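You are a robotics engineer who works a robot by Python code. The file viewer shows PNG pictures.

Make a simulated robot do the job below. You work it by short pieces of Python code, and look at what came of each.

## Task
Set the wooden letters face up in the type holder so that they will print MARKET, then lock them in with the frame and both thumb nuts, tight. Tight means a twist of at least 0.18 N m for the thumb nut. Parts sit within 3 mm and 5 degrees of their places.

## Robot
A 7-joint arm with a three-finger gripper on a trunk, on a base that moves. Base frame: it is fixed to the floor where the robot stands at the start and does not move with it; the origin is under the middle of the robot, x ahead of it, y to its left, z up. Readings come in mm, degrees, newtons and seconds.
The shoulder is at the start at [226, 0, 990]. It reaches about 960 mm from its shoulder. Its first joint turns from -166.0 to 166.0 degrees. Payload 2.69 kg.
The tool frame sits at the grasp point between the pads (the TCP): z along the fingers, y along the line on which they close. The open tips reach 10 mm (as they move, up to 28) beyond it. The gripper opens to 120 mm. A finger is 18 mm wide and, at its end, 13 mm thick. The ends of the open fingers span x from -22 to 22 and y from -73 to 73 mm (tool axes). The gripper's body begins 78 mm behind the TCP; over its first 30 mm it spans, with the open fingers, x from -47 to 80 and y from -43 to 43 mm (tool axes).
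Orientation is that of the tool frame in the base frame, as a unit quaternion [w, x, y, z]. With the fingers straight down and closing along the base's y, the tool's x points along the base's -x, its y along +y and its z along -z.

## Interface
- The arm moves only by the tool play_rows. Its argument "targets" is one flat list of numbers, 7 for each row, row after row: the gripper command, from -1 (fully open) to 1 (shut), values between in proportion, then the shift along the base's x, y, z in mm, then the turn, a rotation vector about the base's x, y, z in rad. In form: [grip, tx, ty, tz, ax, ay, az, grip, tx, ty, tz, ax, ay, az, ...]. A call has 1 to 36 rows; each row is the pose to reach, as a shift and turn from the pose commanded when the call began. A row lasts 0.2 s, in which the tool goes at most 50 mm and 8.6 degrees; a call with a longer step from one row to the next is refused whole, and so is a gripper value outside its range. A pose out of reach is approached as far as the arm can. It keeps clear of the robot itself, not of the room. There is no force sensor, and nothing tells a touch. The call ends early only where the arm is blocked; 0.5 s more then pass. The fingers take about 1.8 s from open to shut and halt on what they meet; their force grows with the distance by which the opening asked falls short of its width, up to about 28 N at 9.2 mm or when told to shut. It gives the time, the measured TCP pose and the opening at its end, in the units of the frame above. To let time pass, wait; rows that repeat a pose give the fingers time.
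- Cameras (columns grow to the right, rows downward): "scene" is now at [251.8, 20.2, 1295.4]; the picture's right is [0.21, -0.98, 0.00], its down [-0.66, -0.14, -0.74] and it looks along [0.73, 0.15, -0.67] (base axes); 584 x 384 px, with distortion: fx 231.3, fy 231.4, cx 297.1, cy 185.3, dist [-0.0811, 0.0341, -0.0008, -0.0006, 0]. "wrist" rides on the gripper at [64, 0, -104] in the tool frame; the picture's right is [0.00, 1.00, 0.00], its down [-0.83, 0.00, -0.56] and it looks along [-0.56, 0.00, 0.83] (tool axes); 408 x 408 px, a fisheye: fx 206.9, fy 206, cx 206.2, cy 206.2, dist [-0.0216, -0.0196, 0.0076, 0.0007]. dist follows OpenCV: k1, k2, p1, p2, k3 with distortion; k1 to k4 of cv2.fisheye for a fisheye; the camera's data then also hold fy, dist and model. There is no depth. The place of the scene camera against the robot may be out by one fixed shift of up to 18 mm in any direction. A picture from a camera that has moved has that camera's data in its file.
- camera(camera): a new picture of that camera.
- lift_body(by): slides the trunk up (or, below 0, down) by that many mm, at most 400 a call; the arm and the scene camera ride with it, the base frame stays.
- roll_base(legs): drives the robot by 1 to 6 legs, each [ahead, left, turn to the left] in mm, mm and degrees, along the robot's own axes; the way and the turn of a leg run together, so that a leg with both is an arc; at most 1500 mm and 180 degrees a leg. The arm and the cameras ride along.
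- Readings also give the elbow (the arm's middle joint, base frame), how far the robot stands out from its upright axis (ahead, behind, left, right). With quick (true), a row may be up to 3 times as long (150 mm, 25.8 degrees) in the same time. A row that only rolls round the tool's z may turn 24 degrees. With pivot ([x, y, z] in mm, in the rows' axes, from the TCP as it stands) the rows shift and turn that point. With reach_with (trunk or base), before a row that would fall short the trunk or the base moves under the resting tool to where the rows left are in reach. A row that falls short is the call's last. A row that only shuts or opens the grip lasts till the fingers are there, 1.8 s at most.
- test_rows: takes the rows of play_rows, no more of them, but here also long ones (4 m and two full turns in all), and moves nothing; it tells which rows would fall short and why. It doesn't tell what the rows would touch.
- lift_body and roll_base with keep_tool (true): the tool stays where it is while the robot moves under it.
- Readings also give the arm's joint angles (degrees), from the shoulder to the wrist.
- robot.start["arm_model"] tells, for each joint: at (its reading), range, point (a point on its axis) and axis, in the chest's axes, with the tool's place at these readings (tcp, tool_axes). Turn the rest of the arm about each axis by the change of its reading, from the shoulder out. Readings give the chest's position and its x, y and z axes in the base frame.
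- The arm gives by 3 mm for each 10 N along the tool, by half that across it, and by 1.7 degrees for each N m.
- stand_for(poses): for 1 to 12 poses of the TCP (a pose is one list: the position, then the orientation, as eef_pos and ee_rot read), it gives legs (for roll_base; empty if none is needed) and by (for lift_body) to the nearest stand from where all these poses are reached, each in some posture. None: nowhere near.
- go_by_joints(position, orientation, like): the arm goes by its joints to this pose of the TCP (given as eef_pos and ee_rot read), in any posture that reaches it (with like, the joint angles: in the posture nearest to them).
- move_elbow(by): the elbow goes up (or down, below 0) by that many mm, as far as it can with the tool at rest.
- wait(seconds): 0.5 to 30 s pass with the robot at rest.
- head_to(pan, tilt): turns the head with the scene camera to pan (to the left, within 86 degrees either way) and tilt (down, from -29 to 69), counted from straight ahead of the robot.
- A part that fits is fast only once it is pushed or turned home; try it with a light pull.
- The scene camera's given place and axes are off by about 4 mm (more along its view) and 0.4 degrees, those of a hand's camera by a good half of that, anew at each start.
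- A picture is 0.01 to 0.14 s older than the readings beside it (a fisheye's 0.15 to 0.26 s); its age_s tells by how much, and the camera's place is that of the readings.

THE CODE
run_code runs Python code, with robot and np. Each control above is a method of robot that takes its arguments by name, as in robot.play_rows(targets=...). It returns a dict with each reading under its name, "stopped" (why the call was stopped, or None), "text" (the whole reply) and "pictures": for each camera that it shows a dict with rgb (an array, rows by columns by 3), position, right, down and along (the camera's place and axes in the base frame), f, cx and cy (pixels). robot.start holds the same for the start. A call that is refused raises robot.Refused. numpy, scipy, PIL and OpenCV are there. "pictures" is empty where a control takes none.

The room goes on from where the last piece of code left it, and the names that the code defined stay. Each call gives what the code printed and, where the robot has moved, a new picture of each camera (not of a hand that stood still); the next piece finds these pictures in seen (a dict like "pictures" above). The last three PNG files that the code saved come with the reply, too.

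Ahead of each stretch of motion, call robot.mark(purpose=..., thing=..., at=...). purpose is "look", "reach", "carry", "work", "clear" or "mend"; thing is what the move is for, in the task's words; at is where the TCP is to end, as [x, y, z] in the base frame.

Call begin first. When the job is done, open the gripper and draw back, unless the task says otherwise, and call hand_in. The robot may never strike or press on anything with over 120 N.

Request:
begin()

```text
The code runs in /workdir/runs/start0.
t: 0.0
eef_pos: [527.7, 307.6, 1029.2]
ee_rot: [0.001, 0.0, 1.0, -0.001]
finger_gap: 120.1
joint angles: [-102.2, 112.4, 65.6, 101.4, -118.2, -107.3, -8.5]
elbow: [189.9, 325.9, 1142.7]
trunk travel left (down, up): [-567.0, 46.0]
robot x, y, heading: [-0.1, 1.9, -0.4]
stands out: [575.0, 306.0, 399.0, 306.0]
chest position: [126.1, -0.0, 990.2]
chest axes: [[1.0, 0.0, 0.0], [0.0, 1.0, 0.0], [0.0, 0.0, 1.0]]
head pan, tilt: [11.9, 42.0]
at 0 s; pictures: scene, wrist
```

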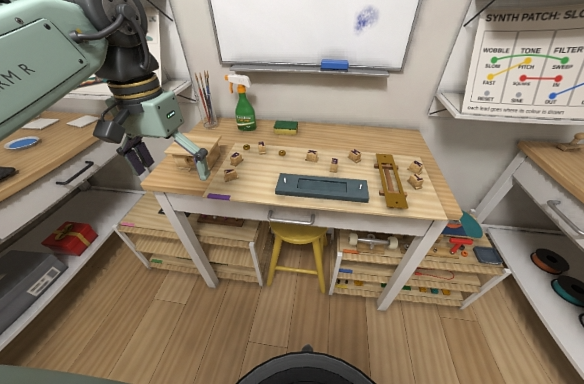

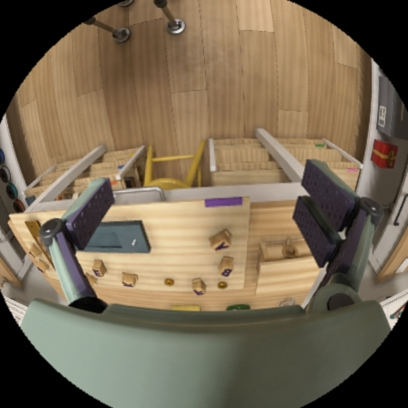

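```python
import numpy as np, cv2
from PIL import Image
S=robot.start
print({k:(v if k not in('pictures','text') else '') for k,v in S.items()})
for c,p in S['pictures'].items():
    print(c,{k:v for k,v in p.items() if k!='rgb'})
def zoom(img,box,s,name):
    x0,y0,x1,y1=box
    im=Image.fromarray(img[y0:y1,x0:x1]).resize(((x1-x0)*s,(y1-y0)*s),Image.BICUBIC)
    im.save(name)
zoom(S['pictures']['scene']['rgb'],(160,110,450,230),5,'a.png')
zoom(S['pictures']['wrist']['rgb'],(10,180,330,320),4,'b.png')
```

```text
{'stopped': None, 'text': '', 't': 0.0, 'eef_pos': [527.7, 307.6, 1029.2], 'ee_rot': [0.001, 0.0, 1.0, -0.001], 'finger_gap': 120.1, 'joint angles': [-102.2, 112.4, 65.6, 101.4, -118.2, -107.3, -8.5], 'elbow': [189.9, 325.9, 1142.7], 'trunk travel left (down, up)': [-567.0, 46.0], 'robot x, y, heading': [-0.1, 1.9, -0.4], 'stands out': [575.0, 306.0, 399.0, 306.0], 'chest position': [126.1, -0.0, 990.2], 'chest axes': [[1.0, 0.0, 0.0], [0.0, 1.0, 0.0], [0.0, 0.0, 1.0]], 'head pan, tilt': [11.9, 42.0], 'pictures': '', 'arm_model': {'at': [-102.19, 112.42, 65.58, 101.42, -118.16, -107.32, -8.55], 'range': [[-164.0, 164.0], [-66.0, 124.0], [-147.0, 147.0], [2.0, 147.0], [-164.0, 164.0], [-115.0, 115.0], [-172.0, 172.0]], 'point': [[100.0, 0.0, 100.0], [100.0, 0.0, 0.0], [78.9, 97.6, 41.2], [62.3, 326.6, 150.8], [170.7, 341.8, 201.1], [401.8, 307.2, 274.3], [401.8, 307.1, 204.3]], 'axis': [[0.0, 0.0, -1.0], [0.9775, 0.2111, 0.0], [-0.1951, 0.9036, 0.3814], [0.3308, 0.4267, -0.8417], [0.9437, -0.1415, 0.2991], [-0.1486, -0.9889, 0.001], [0.0012, -0.0012, -1.0]], 'slides': [False, False, False, False, False, False, False], 'tcp': [402.0, 306.9, 38.9], 'tool_axes': [[-1.0, 0.0, -0.0012], [0.0, 1.0, -0.0012], [0.0012, -0.0012, -1.0]]}}
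scene {'position': array([ 251.8,   20.2, 1295.4]), 'right': array([ 0.2059, -0.9786,  0.    ]), 'down': array([-0.655 , -0.1378, -0.7429]), 'along': array([ 0.727 ,  0.1529, -0.6693]), 'f': 231.3, 'cx': 297.1, 'cy': 185.3, 'fy': 231.4, 'dist': array([-0.0811,  0.0341, -0.0008, -0.0006,  0.    ]), 'model': 'radial', 'age_s': 0.109}
wrist {'position': array([ 464. ,  305.5, 1132.2]), 'right': array([-0.0039,  1.    , -0.0021]), 'down': array([0.8302, 0.0043, 0.5575]), 'along': array([ 5.575e-01,  5.000e-04, -8.302e-01]), 'f': 206.9, 'cx': 206.2, 'cy': 206.2, 'fy': 206.0, 'dist': array([-0.0216, -0.0196,  0.0076,  0.0007]), 'model': 'fisheye', 'age_s': 0.189}
at 0 s; pictures: a.png, b.png
```

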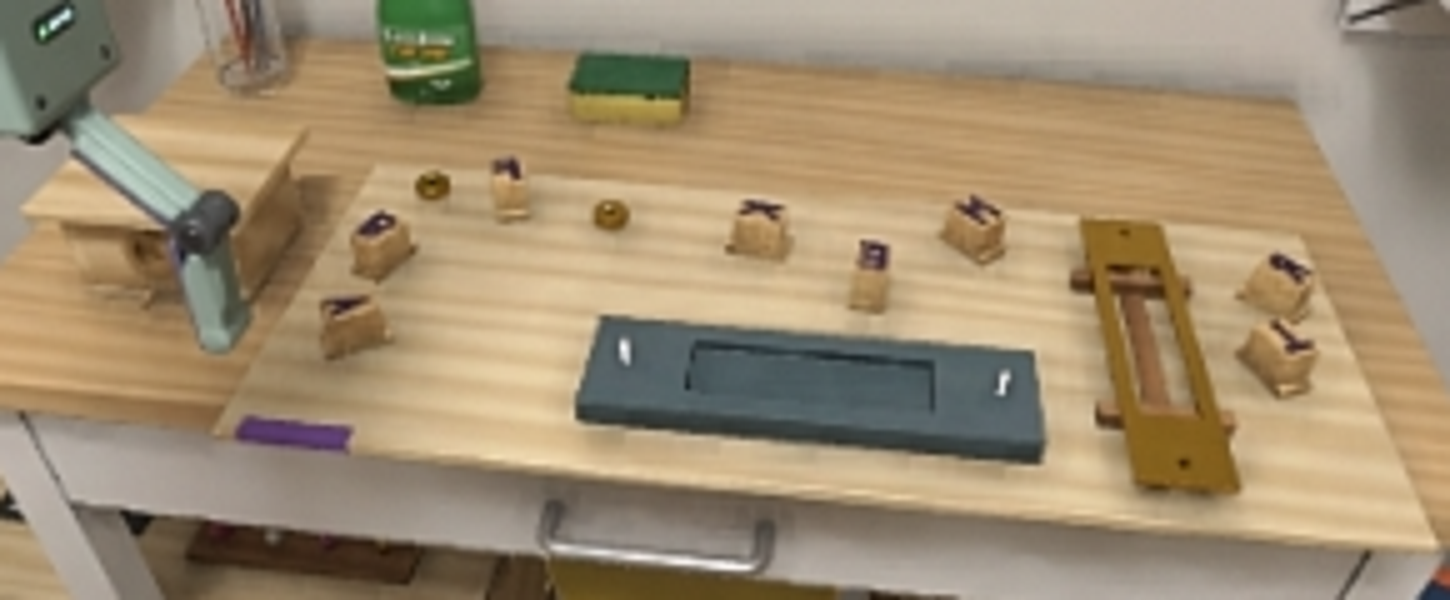

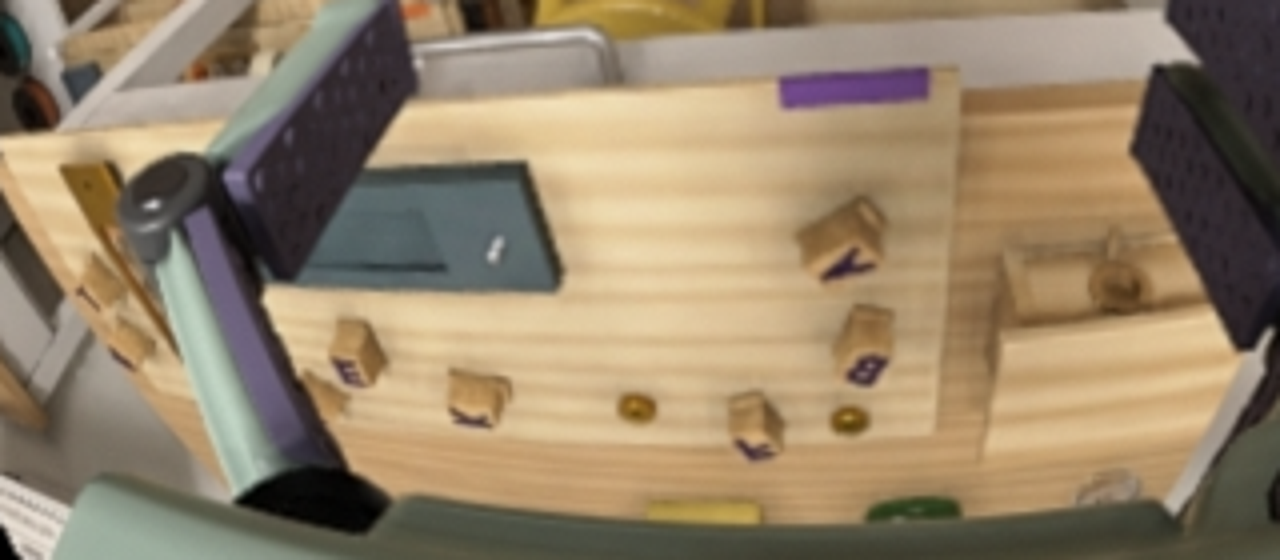

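```python
from scipy.spatial.transform import Rotation as Rot
def Kmat(p): return np.array([[p['f'],0,p['cx']],[0,p['fy'],p['cy']],[0,0,1.]])
def Rcam(p): return np.array([p['right'],p['down'],p['along']]).T
def rays(p,uv):
    uv=np.array(uv,float).reshape(-1,1,2)
    if p['model']=='fisheye':
        x=(uv[:,0,0]-p['cx'])/p['f']; y=(uv[:,0,1]-p['cy'])/p['fy']
        rd=np.hypot(x,y); th=rd.copy(); k=p['dist']
        for _ in range(30):
            th=rd/(1+k[0]*th**2+k[1]*th**4+k[2]*th**6+k[3]*th**8)
        s=np.sin(th)/np.maximum(rd,1e-12)
        d=np.c_[x*s,y*s,np.cos(th)]
    else:
        n=cv2.undistortPointsIter(uv,Kmat(p),np.array(p['dist']),None,None,(cv2.TERM_CRITERIA_COUNT,50,1e-9)).reshape(-1,2)
        d=np.c_[n,np.ones(len(n))]
    d=d@Rcam(p).T
    return d/np.linalg.norm(d,axis=1)[:,None]
def proj(p,X):
    X=np.array(X,float).reshape(-1,3)
    c=(X-p['position'])@Rcam(p)
    k=p['dist']
    if p['model']=='fisheye':
        r=np.hypot(c[:,0],c[:,1]); th=np.arctan2(r,c[:,2])
        td=th*(1+k[0]*th**2+k[1]*th**4+k[2]*th**6+k[3]*th**8)
        s=td/np.maximum(r,1e-12)
        return np.c_[p['f']*c[:,0]*s+p['cx'],p['fy']*c[:,1]*s+p['cy']]
    x=c[:,0]/c[:,2];y=c[:,1]/c[:,2];r2=x*x+y*y
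    g=1+k[0]*r2+k[1]*r2**2+k[4]*r2**3
    xd=x*g+2*k[2]*x*y+k[3]*(r2+2*x*x); yd=y*g+k[2]*(r2+2*y*y)+2*k[3]*x*y
    return np.c_[p['f']*xd+p['cx'],p['fy']*yd+p['cy']]
def onz(p,uv,z):
    d=rays(p,uv); t=(z-p['position'][2])/d[:,2]
    return p['position']+d*t[:,None]
def tri(obs):
    A=np.zeros((3,3));b=np.zeros(3)
    for p,uv in obs:
        d=rays(p,uv)[0];M=np.eye(3)-np.outer(d,d);A+=M;b+=M@p['position']
    X=np.linalg.solve(A,b)
    return X,[np.round(proj(p,X)[0]-np.array(uv),1) for p,uv in obs]
def unz(uv,box,s): 
    return (np.array(uv,float)+.5)/s-.5+np.array(box[:2])
np.set_printoptions(precision=1,suppress=True,linewidth=150)
s0=S['pictures']['scene'];w0=S['pictures']['wrist']
A=lambda uv:unz(uv,(160,110),5);B=lambda uv:unz(uv,(10,180),4)
for n,a,b in [('nut1',(432,184),(850,420)),('nut2',(610,213),(636,408)),('stud top',(624,342),(492,258)),('holder fl top',(577,405),(528,178)),('holder bl top',(600,316),(560,290)),('board corner',(216,435),(958,68)),('board bl',(376,166),(937,433)),('A',(345,305),(848,266)),('B',(378,224),(866,371)),('F',(507,168),(754,450)),('K',(762,209),(472,418)),('E',(873,254),(350,372)),('tape',(351,428),(782,108))]:
    print(n,*tri([(s0,A(a)),(w0,B(b))]))
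```

```text
nut1 [905.7 346.7 839.2] [array([-0.1,  1.6]), array([0. , 2.3])]
nut2 [898.4 212.1 837.5] [array([-0.2,  1.6]), array([-0. ,  2.2])]
stud top [741.5 161.7 860.6] [array([-0.3,  1.3]), array([-0.3,  2. ])]
holder fl top [707.4 181.9 838.6] [array([-0.4,  1.2]), array([-0.4,  1.9])]
holder bl top [778.9 187.  845.5] [array([-0.3,  1.4]), array([-0.2,  2.1])]
board corner [644.8 377.6 836.9] [array([-0.6,  0.7]), array([-0.6,  1.2])]
board bl [944.9 409.8 824.5] [array([-0. ,  1.2]), array([0.1, 1.6])]
A [737.9 333.9 863.4] [array([-0.4,  1.1]), array([-0.3,  1.9])]
B [822.7 348.9 861.6] [array([-0.2,  1.4]), array([-0.1,  2.1])]
F [905.8 287.2 860.9] [array([-0. ,  1.4]), array([0.1, 1.9])]
K [898.4 105.5 855.7] [array([-0.1,  1.6]), array([-0. ,  2.1])]
E [862.1  27.8 856.1] [array([-0.2,  1.6]), array([-0.1,  2. ])]
tape [665.5 303.1 837.6] [array([-0.4,  0.7]), array([-0.4,  1.3])]
at 0 s; pictures: none, as the robot has not moved
```

```python
from PIL import ImageDraw
def ortho(p,xr,yr,z,res,name=None,grid=None,img=None):
    # view as seen from the robot: up = +x, left = +y
    xs=np.arange(xr[1],xr[0],-res); ys=np.arange(yr[1],yr[0],-res)
    Y,X=np.meshgrid(ys,xs)
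    uv=proj(p,np.c_[X.ravel(),Y.ravel(),np.full(X.size,z)]).astype(np.float32)
    im=cv2.remap(p['rgb'] if img is None else img,uv[:,0].reshape(X.shape),uv[:,1].reshape(X.shape),cv2.INTER_CUBIC)
    I=Image.fromarray(im)
    if grid:
        d=ImageDraw.Draw(I)
        for x in np.arange(np.ceil(xr[0]/grid)*grid,xr[1],grid):
            r=(xr[1]-x)/res; d.line([(0,r),(12,r)],fill=(255,0,0)); d.text((14,r-5),'%d'%x,fill=(255,0,0))
        for y in np.arange(np.ceil(yr[0]/grid)*grid,yr[1],grid):
            c=(yr[1]-y)/res; d.line([(c,0),(c,12)],fill=(255,0,0)); d.text((c-8,14),'%d'%y,fill=(255,0,0))
    if name: I.save(name)
    return I
ortho(s0,(600,1050),(-400,500),858,0.6,'a.png',50)
print('stool feet',onz(s0,[(268,287),(324,292),(212,287),(382,309),(260,287),(332,295),(305,347)],0))
print('handle',onz(s0,[(272,220),(312,224)],790))
print('board front',onz(s0,[A((216,435)),A((1440,548)),A((1300,236)),A((376,166))],832))
zoom(s0['rgb'],(100,180,520,384),3,'b.png')
```

```text
stool feet [[ 779.4  300.1    0. ]
 [ 816.3  -15.3    0. ]
 [ 708.8  613.1    0. ]
 [ 784.1 -332.7    0. ]
 [ 769.6  344.6    0. ]
 [ 808.2  -61.1    0. ]
 [ 530.8   39.7    0. ]]
handle [[644.  174.6 790. ]
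 [653.1  62.6 790. ]]
board front [[ 651.8  381.1  832. ]
 [ 705.8 -291.5  832. ]
 [ 992.8 -269.5  832. ]
 [ 942.1  407.   832. ]]
at 0 s; pictures: a.png, b.png
```

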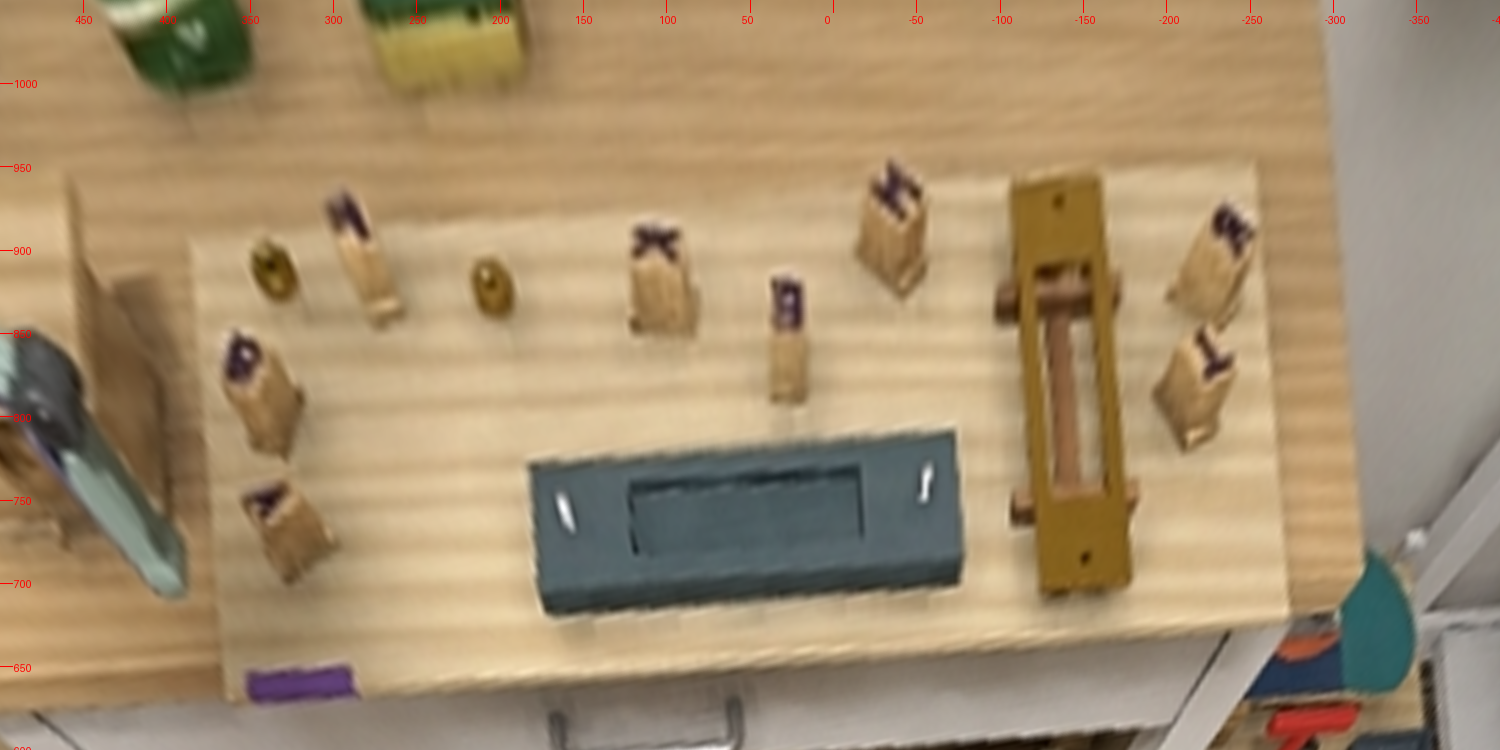

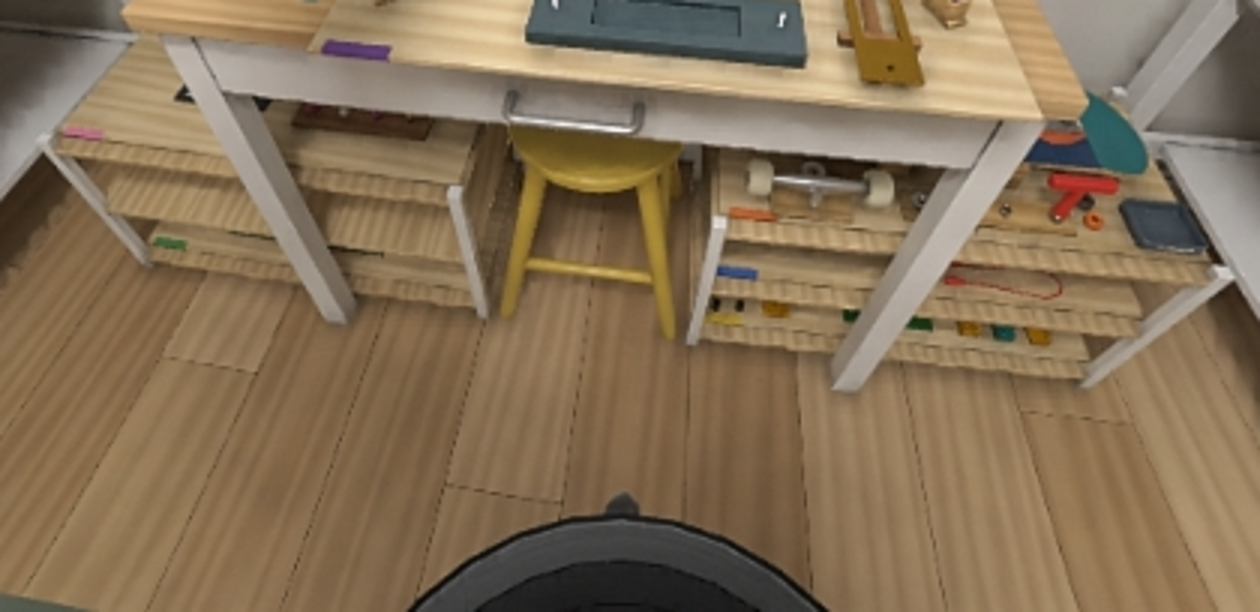

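```python
def Rdown(yaw,tilt=0):
    # yaw in deg about base z, 0 = start orientation
    R0=np.array([[-1,0,0],[0,1,0],[0,0,-1.]])
    return Rot.from_euler('z',yaw,degrees=True).as_matrix()@R0
def quat(R):
    q=Rot.from_matrix(R).as_quat(); return [float(q[3]),float(q[0]),float(q[1]),float(q[2])]
def q2R(q): return Rot.from_quat([q[1],q[2],q[3],q[0]]).as_matrix()
poses=[[905,347,840]+quat(Rdown(0)),[925,-40,855]+quat(Rdown(0)),[910,-240,855]+quat(Rdown(0)),[750,50,865]+quat(Rdown(95)),[750,50,865]+quat(Rdown(-85)),[905,347,950]+quat(Rdown(0)),[910,-240,950]+quat(Rdown(0))]
r=robot.stand_for(poses=poses);print(r['text'])
print(tri([(s0,A((305,128))),(w0,B((985,458)))]))
print(tri([(s0,A((225,225))),(w0,B((1003,335)))]))
```

```text
legs: [[225.0, 75.0, 0.0]]
by: 0.0
(array([880.1, 422. , 889.7]), [array([0.1, 2.1]), array([0.3, 2.9])])
(array([734.4, 397.9, 913.2]), [array([-0.4,  1.7]), array([-0.2,  2.9])])
at 0 s; pictures: scene, wrist
```

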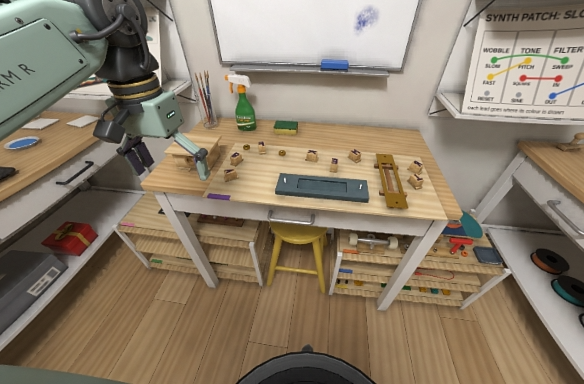

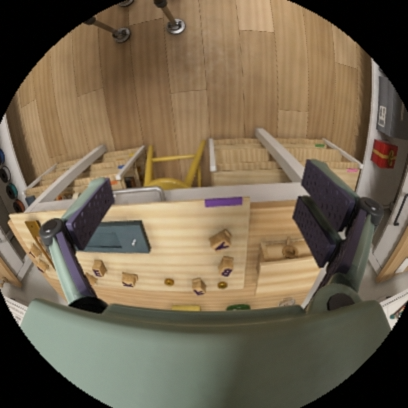

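```python
LOG=[]
def keep(tag,r=None):
    pics={c:robot.camera(camera=c) for c in('wrist','scene')}
    rr=pics['wrist']
    e=dict(tag=tag,w=pics['wrist']['pictures']['wrist'],s=pics['scene']['pictures']['scene'],pos=np.array(rr['eef_pos']),q=np.array(rr['ee_rot']),gap=rr['finger_gap'],j=rr['joint angles'],t=rr['t'])
    LOG.append(e); return e
LOG.append(dict(tag='start',w=w0,s=s0,pos=np.array(S['eef_pos']),q=np.array(S['ee_rot']),gap=120.1,j=S['joint angles'],t=0))
robot.mark(purpose='reach',thing='wooden letters',at=[728,350,1029])
r=robot.roll_base(legs=[[200,45,0]]);print(r['text'])
e=keep('rolled')
zoom(e['w']['rgb'],(0,60,408,330),4,'a.png')
zoom(e['s']['rgb'],(120,130,520,330),4,'b.png')
```

```text
t: 2.6
eef_pos: [722.2, 353.0, 1028.0]
ee_rot: [0.001, -0.001, 1.0, -0.001]
finger_gap: 120.1
joint angles: [-99.4, 107.1, 61.7, 101.4, -114.3, -112.6, -11.3]
elbow: [392.9, 384.7, 1112.4]
trunk travel left (down, up): [-567.0, 46.0]
robot x, y, heading: [194.9, 48.6, 0.1]
stands out: [575.0, 306.0, 406.0, 306.0]
chest position: [321.1, 44.9, 989.2]
chest axes: [[1.0, 0.0017, -0.0002], [-0.0017, 1.0, 0.0], [0.0002, 0.0001, 1.0]]
head pan, tilt: [11.9, 42.0]
Traceback (most recent call last):
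  File "code5", line 11, in <module>
    e=keep('rolled')
  File "code5", line 6, in keep
    e=dict(tag=tag,w=pics['wrist']['pictures']['wrist'],s=pics['scene']['pictures']['scene'],pos=np.array(rr['eef_pos']),q=np.array(rr['ee_rot']),gap=rr['finger_gap'],j=rr['joint angles'],t=rr['t'])
                                                                                                          ~~^^^^^^^^^^^
KeyError: 'eef_pos'
at 3 s; pictures: scene, wrist
```

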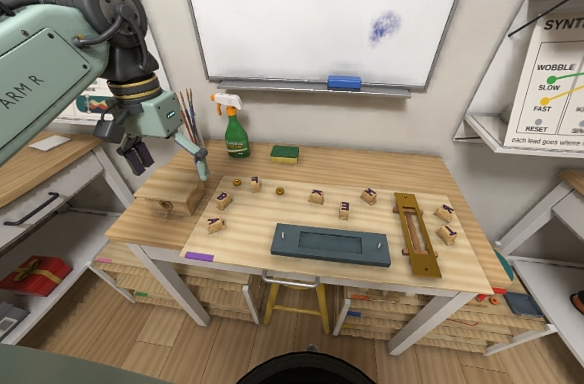

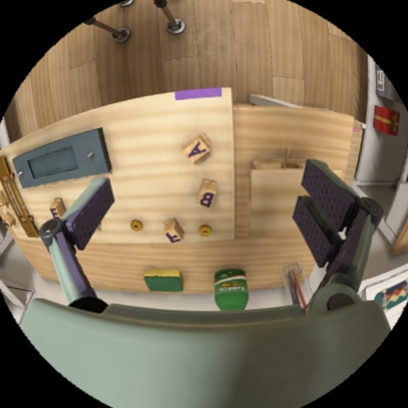

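```python
last=r
print(robot.camera(camera='wrist').keys())
def keep(tag):
    w=robot.camera(camera='wrist')['pictures']['wrist']; s=robot.camera(camera='scene')['pictures']['scene']
    e=dict(tag=tag,w=w,s=s,pos=np.array(last['eef_pos']),q=np.array(last['ee_rot']),gap=last['finger_gap'],j=last['joint angles'],t=last['t'])
    LOG.append(e); return e
e=keep('rolled')
print({k:v for k,v in e['w'].items() if k!='rgb'})
zoom(e['w']['rgb'],(0,100,260,260),6,'a.png')
zoom(e['s']['rgb'],(190,160,480,290),5,'b.png')
print(np.abs(e['w']['rgb'].astype(int)-seen['wrist']['rgb']).mean())
```

```text
dict_keys(['stopped', 'text', 'taken', 'pictures'])
{'position': array([ 659.3,  352.6, 1131.7]), 'right': array([-0.,  1., -0.]), 'down': array([0.8, 0. , 0.6]), 'along': array([ 0.6,  0. , -0.8]), 'f': 206.9, 'cx': 206.2, 'cy': 206.2, 'fy': 206.0, 'dist': array([-0., -0.,  0.,  0.]), 'model': 'fisheye', 'age_s': 0.179}
1.2004817858515955
at 3 s; pictures: a.png, b.png
```

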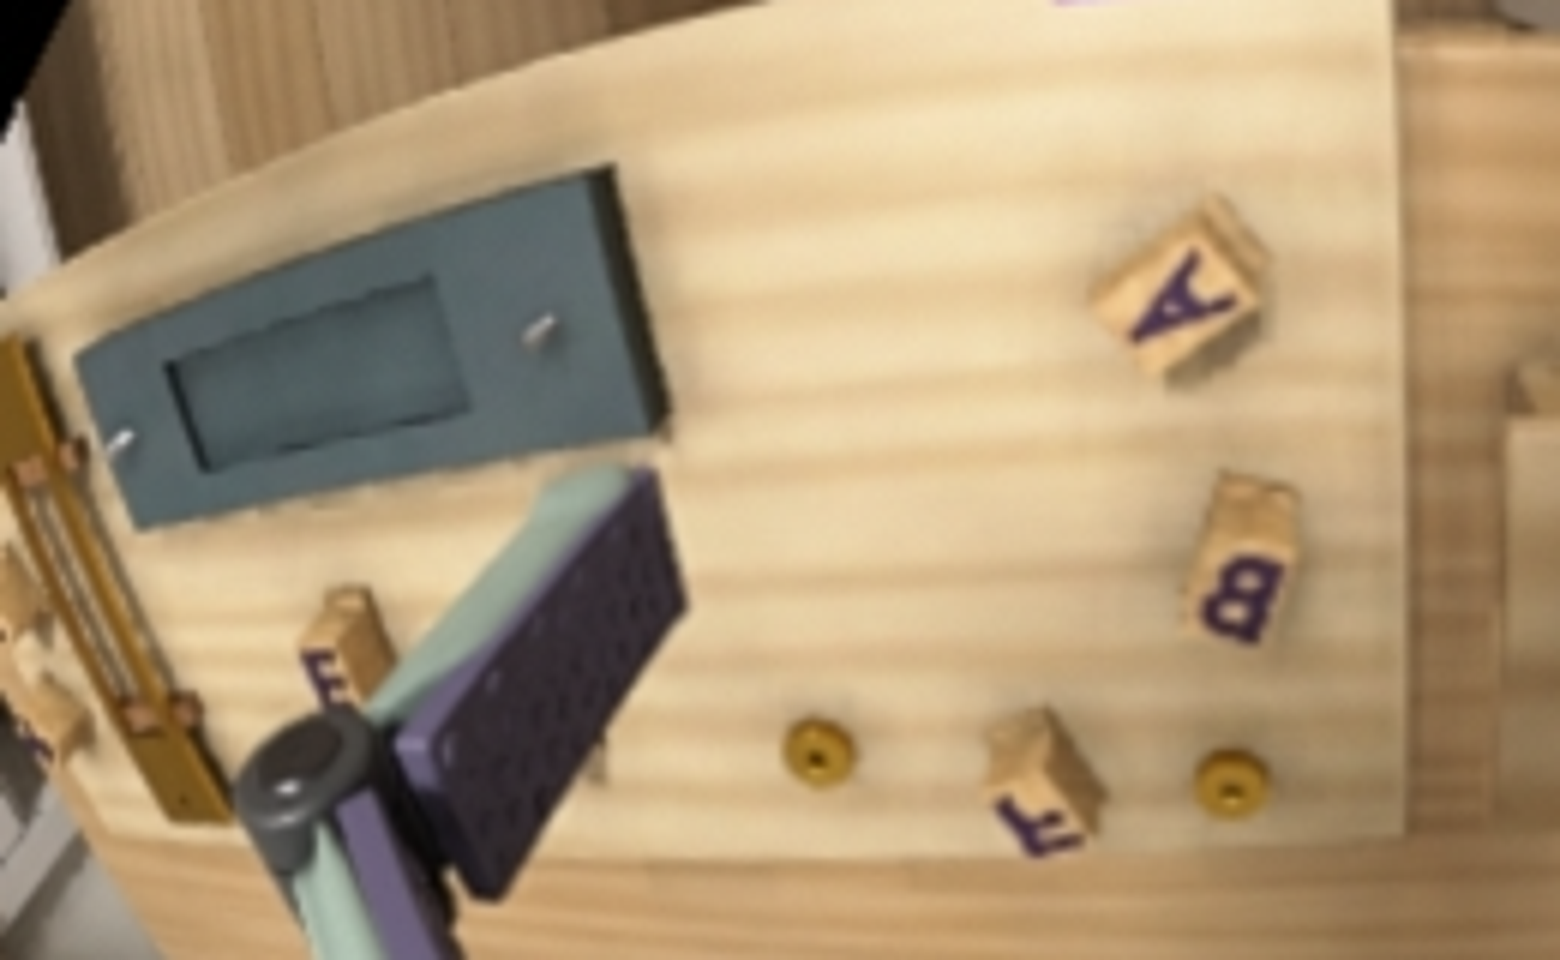

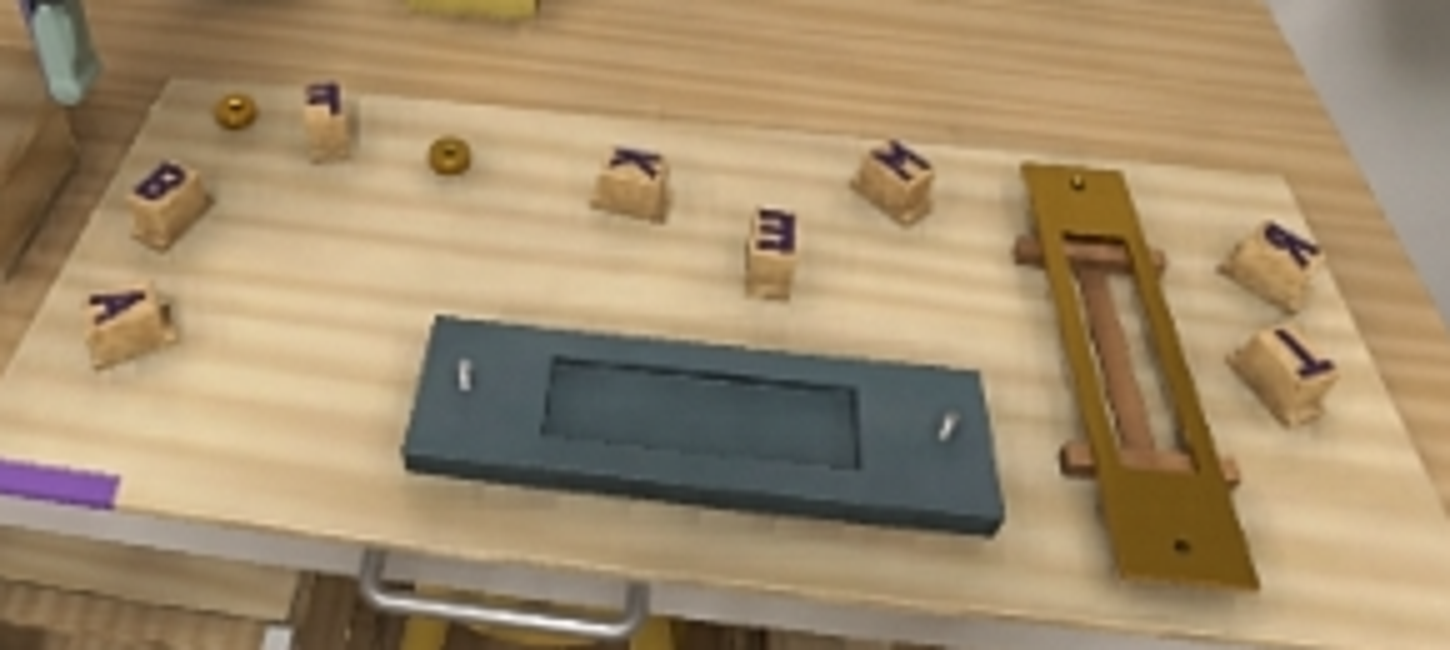

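```python
np.set_printoptions(precision=2,suppress=True,linewidth=150)
def avgpic(cam,n=4):
    ps=[robot.camera(camera=cam)['pictures'][cam] for _ in range(n)]
    p=dict(ps[-1]); p['f32']=np.mean([q['rgb'].astype(np.float32) for q in ps],0); p['rgb']=np.clip(p['f32']+.5,0,255).astype(np.uint8); return p
def keep(tag,n=4):
    w=avgpic('wrist',n); s=avgpic('scene',2)
    e=dict(tag=tag,w=w,s=s,pos=np.array(last['eef_pos']),q=np.array(last['ee_rot']),gap=last['finger_gap'],j=last['joint angles'],t=last['t'])
    LOG.append(e); return e
LOG.pop(); e=keep('rolled')
w1=e['w'];s1=e['s']
C=lambda uv:unz(uv,(0,100),6);D=lambda uv:unz(uv,(190,160),5)
for n,a,b,c,d in [('nut1',(432,184),(850,421),(1231,790),(235,104)),('nut2',(610,211),(636,410),(817,758),(450,151)),('stud top',(624,342),(492,258),(531,340),(463,363)),('holder bl top',(600,316),(553,290),(652,433),(437,316)),('holder fl top',(577,405),(521,178),(585,176),(403,455)),('pocket bl',(692,341),(447,270),(470,410),(553,356)),('board bl',(376,166),(937,433),(1405,833),(168,80)),('A apex',(322,303),(820,280),(1135,337),(90,300)),('B',(378,224),(866,371),(1243,598),(160,181)),('F',(507,168),(754,450),(1040,828),(323,98))]:
    X,res=tri([(w0,B(b)),(w1,C(c))]); X2,res2=tri([(w1,C(c)),(s1,D(d))])
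    print(n,X,res,'| scene resid',proj(s0,X)[0]-A(a),proj(s1,X)[0]-D(d),X2)
ortho(s1,(640,1000),(-330,420),862,0.5,'a.png',50)
ortho(w1,(640,1000),(-100,420),862,0.4,'b.png',50)
```

```text
nut1 [935.06 350.57 812.62] [array([ 0.3, -0.1]), array([-0.4,  0.1])] | scene resid [2.79 3.33] [3.65 4.7 ] [914.57 350.49 843.33]
nut2 [923.26 207.01 814.19] [array([ 0.4, -0.2]), array([-0.4,  0.2])] | scene resid [3.23 3.72] [4.04 4.19] [909.76 216.16 836.29]
stud top [756.34 153.99 839.12] [array([ 0.6, -0.3]), array([-0.7,  0.4])] | scene resid [3.67 3.98] [5.19 5.66] [752.54 166.43 858.23]
holder bl top [795.03 178.02 823.  ] [array([ 1. , -0.5]), array([-1.2,  0.6])] | scene resid [4.1  4.12] [4.99 4.74] [788.67 189.78 842.43]
holder fl top [713.66 174.6  825.25] [array([ 0.1, -0.1]), array([-0.1,  0.1])] | scene resid [2.89 3.44] [4.2  4.37] [711.85 183.52 841.43]
pocket bl [780.97 116.22 826.48] [array([ 0.4, -0.2]), array([-0.5,  0.3])] | scene resid [3.96 3.78] [4.7  4.56] [776.59 128.53 843.16]
board bl [955.41 412.57 812.05] [array([ 0.1, -0. ]), array([-0.1,  0. ])] | scene resid [0.94 2.48] [1.72 2.88] [941.24 408.7  832.2 ]
A apex [764.39 325.17 841.  ] [array([ 1.1, -0.3]), array([-1.4,  0.4])] | scene resid [11.75  2.3 ] [14.3   2.99] [740.74 334.15 886.71]
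B [840.2  353.15 841.73] [array([ 0.7, -0.2]), array([-0.9,  0.2])] | scene resid [1.74 3.17] [2.92 3.81] [829.69 353.57 863.05]
F [931.39 287.65 838.01] [array([ 0.8, -0.3]), array([-1. ,  0.4])] | scene resid [2.71 3.11] [3.77 3.33] [916.75 292.94 857.88]
at 3 s; pictures: a.png, b.png
```

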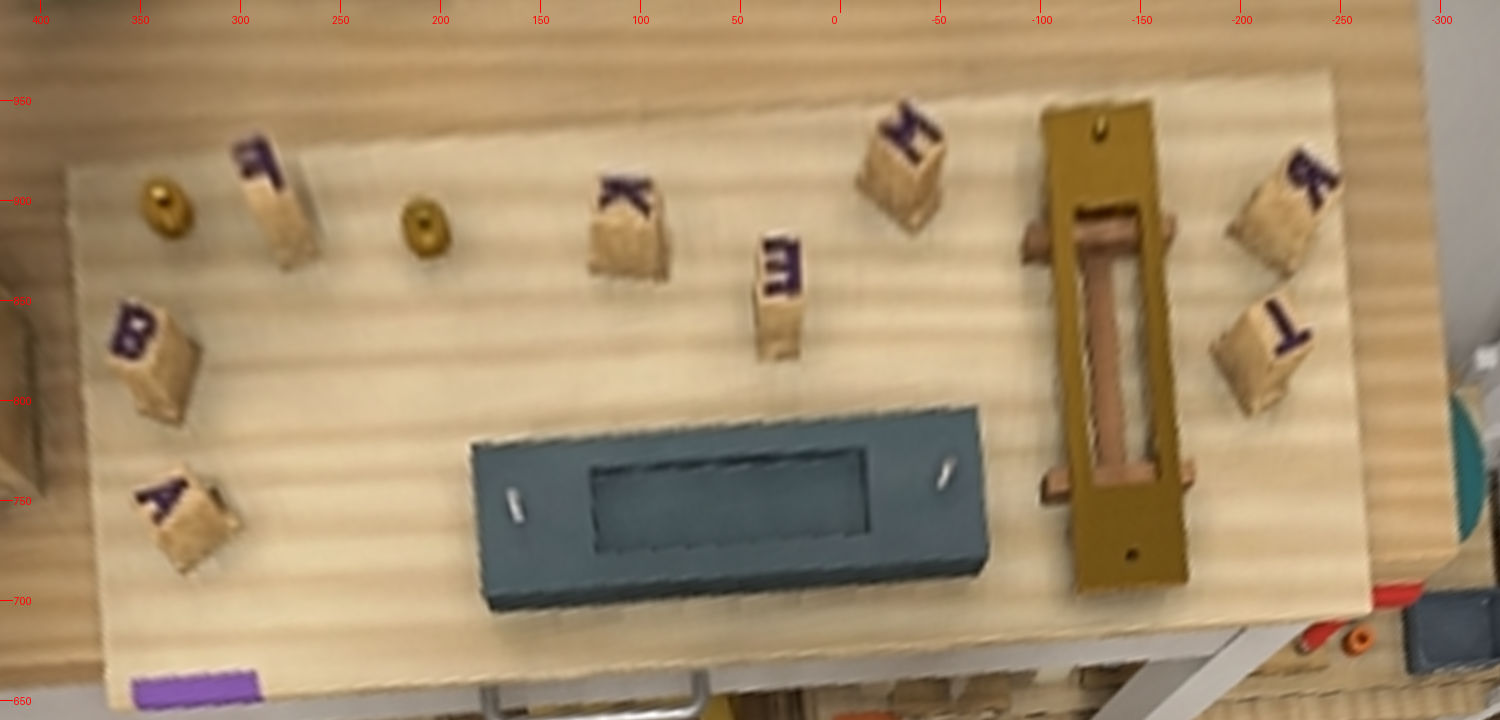

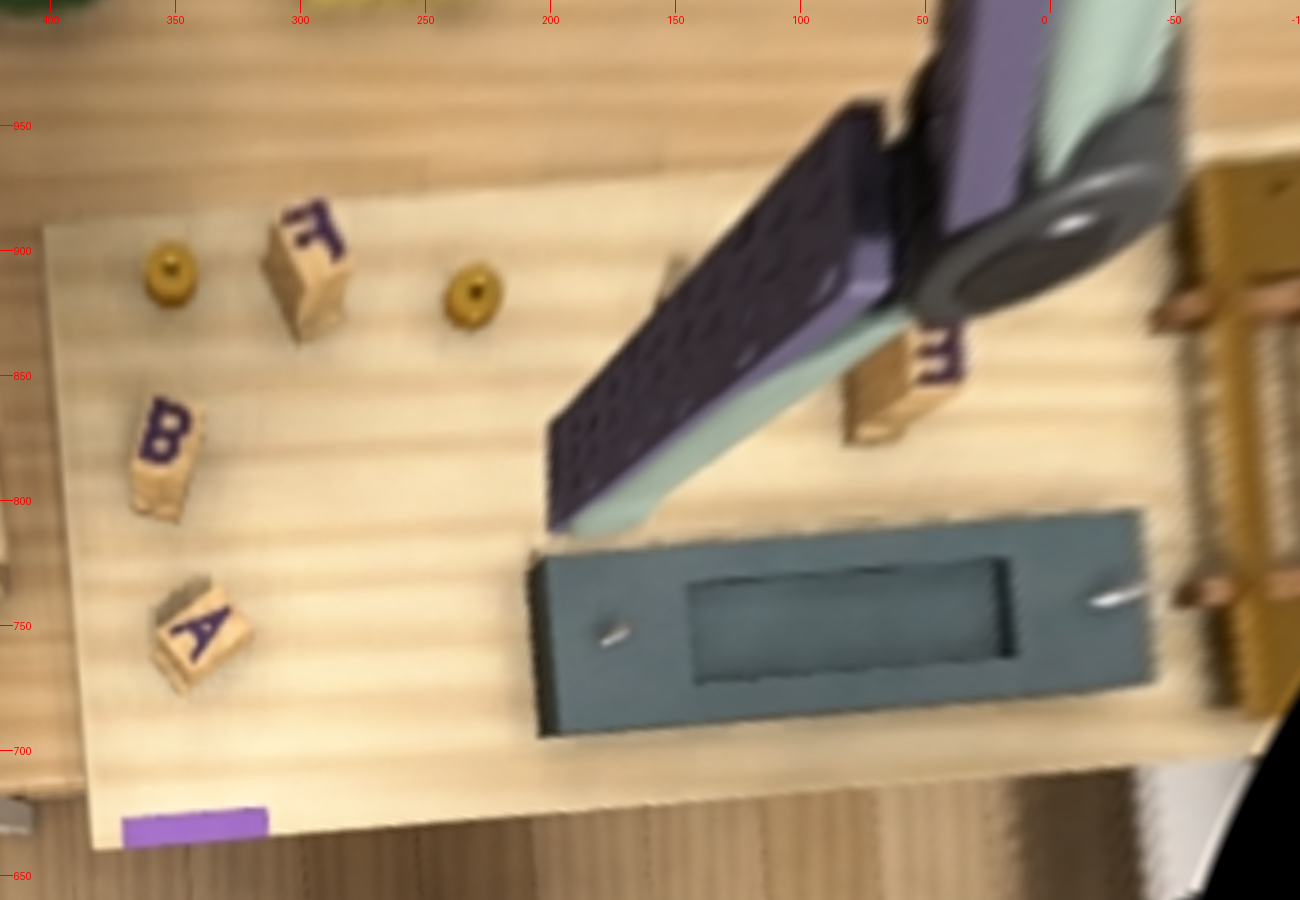

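```python
from scipy.optimize import least_squares
pts=[('nut1',(432,184),(850,421),(1231,790),(235,104)),('nut2',(610,211),(636,410),(817,758),(450,151)),('stud top',(624,342),(492,258),(531,340),(463,363)),('holder bl top',(600,316),(553,290),(652,433),(437,316)),('holder fl top',(577,405),(521,178),(585,176),(403,455)),('pocket bl',(692,341),(447,270),(470,410),(553,356)),('board bl',(376,166),(937,433),(1405,833),(168,80)),('B',(378,224),(866,371),(1243,598),(160,181)),('F',(507,168),(754,450),(1040,828),(323,98)),
('holder br',(1033,351),None,(138,529),(980,372)),('holder fr',(1044,442),None,(75,357),(1003,517)),('pocket br',(934,361),None,(203,472),(857,388)),('pocket fr',(935,413),None,(165,363),(860,468)),('pocket fl',(687,390),None,(433,274),(542,434)),('stud2',(1005,372),None,(110,450),(955,414)),('framehole',(1125,233),None,(182,800),(1077,182))]
def corr(p,d):
    q=dict(p); R=Rcam(p); R2=R@Rot.from_rotvec(np.radians(d[3:6])).as_matrix()
    q['position']=p['position']+R@d[:3]; q['right'],q['down'],q['along']=R2.T; return q
def res(x):
    ds=x[:6];dw=x[6:12];P=x[12:].reshape(-1,3);out=[ds[:3]/12,ds[3:]/.4,dw[:3]/2.5,dw[3:]/.25]
    cs=[corr(s0,ds),corr(w0,dw),corr(w1,dw),corr(s1,ds)]
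    for (n,*o),X in zip(pts,P):
        for c,f,uv in zip(cs,(A,B,C,D),o):
            if uv is not None: out.append((proj(c,X)[0]-f(uv))/.4)
    return np.concatenate(out)
P0=[tri([(w1,C(o[3])),(s1,D(o[4]))])[0] for o in pts]
sol=least_squares(res,np.r_[np.zeros(12),np.ravel(P0)],loss='soft_l1')
DS=sol.x[:6];DW=sol.x[6:12];print(DS,DW,np.sqrt(np.mean(sol.fun**2)))
for o,X in zip(pts,sol.x[12:].reshape(-1,3)):print(o[0],X)
ortho(corr(s1,DS),(660,1000),(-330,160),842,0.33,'a.png',50)
```

```text
[ 9.37  9.81  1.36 -0.17 -0.09 -0.3 ] [ 0.36  0.23 -0.23  0.26  0.13 -0.38] 0.750556862334857
nut1 [932.96 353.02 812.35]
nut2 [920.83 210.23 815.39]
stud top [755.47 156.51 840.32]
holder bl top [793.22 181.62 824.65]
holder fl top [713.63 174.69 823.75]
pocket bl [780.06 118.67 827.27]
board bl [963.29 416.48 801.09]
B [842.09 354.9  836.62]
F [930.48 290.49 836.07]
holder br [816.18 -87.39 824.9 ]
holder fr [737.57 -93.22 825.37]
pocket br [794.37 -27.83 824.69]
pocket fr [748.93 -30.34 825.57]
pocket fl [735.88 114.52 826.05]
stud2 [775.56 -68.31 840.03]
framehole [ 964.65 -152.66  823.81]
at 3 s; pictures: a.png
```

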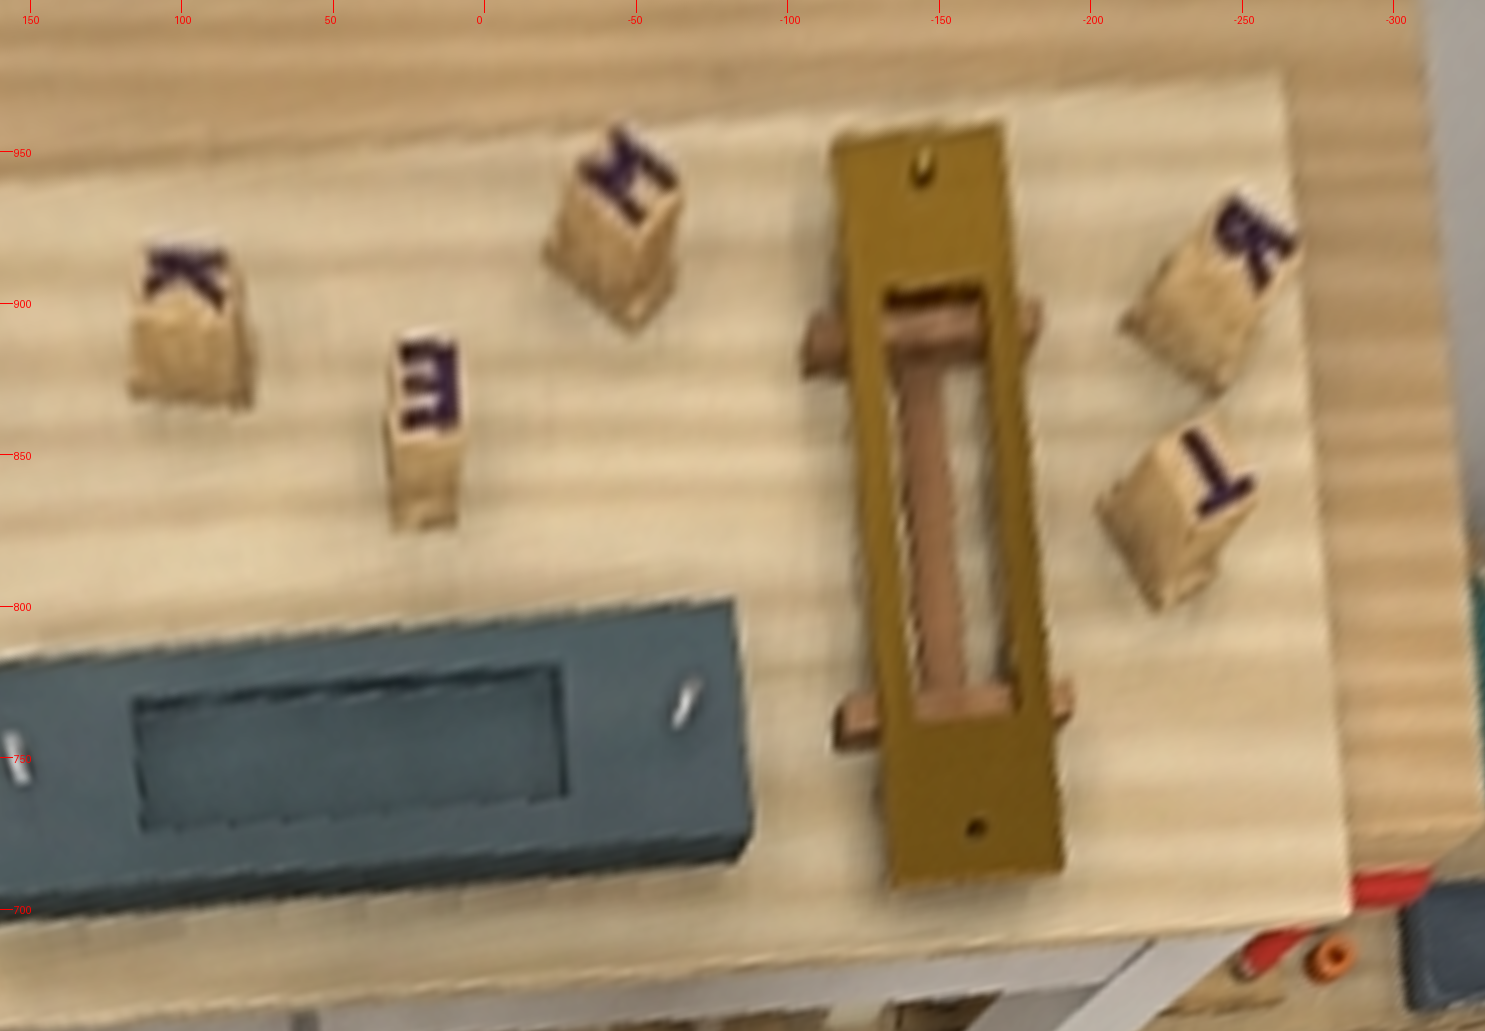

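```python
CMD=dict(p=np.array(last['eef_pos'],float),R=q2R(np.array(last['ee_rot'])/np.linalg.norm(last['ee_rot'])),yaw=0.,gap=120.)
CMD['R']=Rdown(0.1)
CMD['p']=np.array([722.9,352.6,1028.0])
def g_of(gap): return float(np.clip(1-gap/60.,-1,1))
def plan(wps,vmax=42,wmax=8.0,ease=True,nmin=2):
    # wps: list of (pos,yaw,gap); piecewise path, corners rounded, eased at both ends
    P=[np.r_[CMD['p'],CMD['yaw'],CMD['gap']]]+[np.r_[np.array(p,float),y,g] for p,y,g in wps]
    P=np.array(P)
    vm=np.broadcast_to(vmax,len(wps))
    cost=[max(np.linalg.norm(b[:3]-a[:3])/v,abs(b[3]-a[3])/wmax,abs(b[4]-a[4])/14,1e-3) for a,b,v in zip(P[:-1],P[1:],vm)]
    s=np.r_[0,np.cumsum(cost)];T=s[-1]
    if ease:
        n=max(int(np.ceil(T+1.6)),nmin); w=np.ones(n)
        if n>=3: w[0]=.55; w[-1]=.3
        if n>=5: w[-2]=.7
        u=np.cumsum(w)/w.sum()*T
    else:
        n=max(int(np.ceil(T)),1); u=np.arange(1,n+1)/n*T
    return np.array([[np.interp(t,s,P[:,k]) for k in range(5)] for t in u])
def torows(path):
    out=[]
    for x in path:
        out+= [g_of(x[4])]+list(map(float,x[:3]-CMD['p']))+[0.,0.,float(np.radians(x[3]-CMD['yaw']))]
    return out
def play(path,verbose=True,**kw):
    global last
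    for i in range(0,len(path),36):
        ch=path[i:i+36]
        last=robot.play_rows(targets=torows(ch),**kw)
        CMD['p']=ch[-1][:3].copy();CMD['yaw']=float(ch[-1][3]);CMD['gap']=float(ch[-1][4])
        if last['stopped']: print('STOPPED',last['text']); break
    if verbose: state()
    return last
def yaw_of(q):
    R=q2R(np.array(q)/np.linalg.norm(q)); return np.degrees(np.arctan2(-R[0,1],R[1,1])),R[:,2]
def state():
    y,z=yaw_of(last['ee_rot'])
    print('t',last['t'],'cmd',CMD['p'],round(CMD['yaw'],2),CMD['gap'],'| meas',last['eef_pos'],'d',np.array(last['eef_pos'])-CMD['p'],'yaw',round(y,2),'tilt',np.degrees(z[:2]),'gap',last['finger_gap'],'\n   j',last['joint angles'],'elbow',last['elbow'],'chest',last['chest position'])
def go(wps,**kw): return play(plan(wps,**kw))
def test(wps,**kw):
    p=plan(wps,**kw); print(len(p),'rows'); print(robot.test_rows(targets=torows(p[:36]))['text'])
test([((785,70,925),-40,120),((850,-245,900),-60,60),((850,-245,860),-60,60)])
```

```text
18 rows
every row is in reach
at 3 s; pictures: scene, wrist
```

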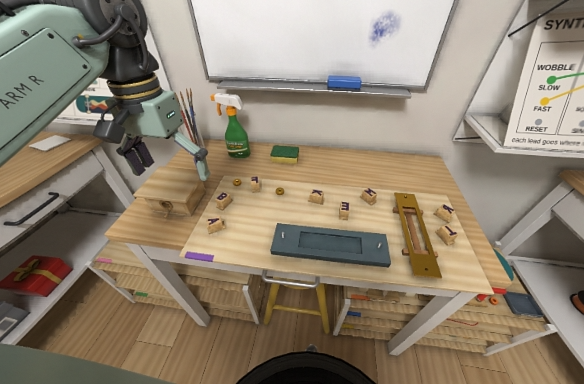

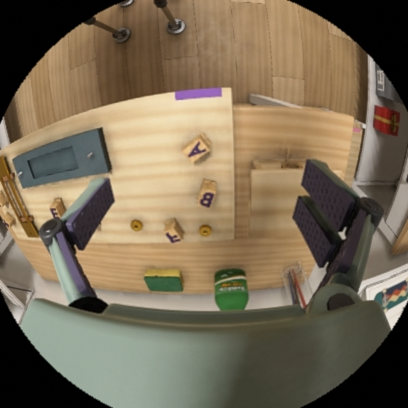

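```python
robot.mark(purpose='reach',thing='letter T',at=[850,-245,860])
go([((790,70,912),-35,120)])
e=keep('over holder')
print(e['w']['position'],e['w']['right'])
zoom(e['w']['rgb'],(0,20,408,320),4,'a.png')
ortho(e['w'],(680,980),(-200,260),825,0.33,'b.png',20)
```

```text
t 5.1 cmd [790.  70. 912.] -35.0 120.0 | meas [787.9, 72.1, 912.0] d [-2.1  2.1  0. ] yaw -34.91 tilt [-0.14 -0.07] gap 120.1 
   j [-70.3, 107.0, 72.7, 124.2, -113.9, -94.2, -22.4] elbow [568.0, 353.0, 1106.2] chest [322.1, 43.9, 992.5]
[ 736.4  106.8 1015.3] [ 0.57  0.82 -0.  ]
at 5 s; pictures: scene, wrist, a.png, b.png
```

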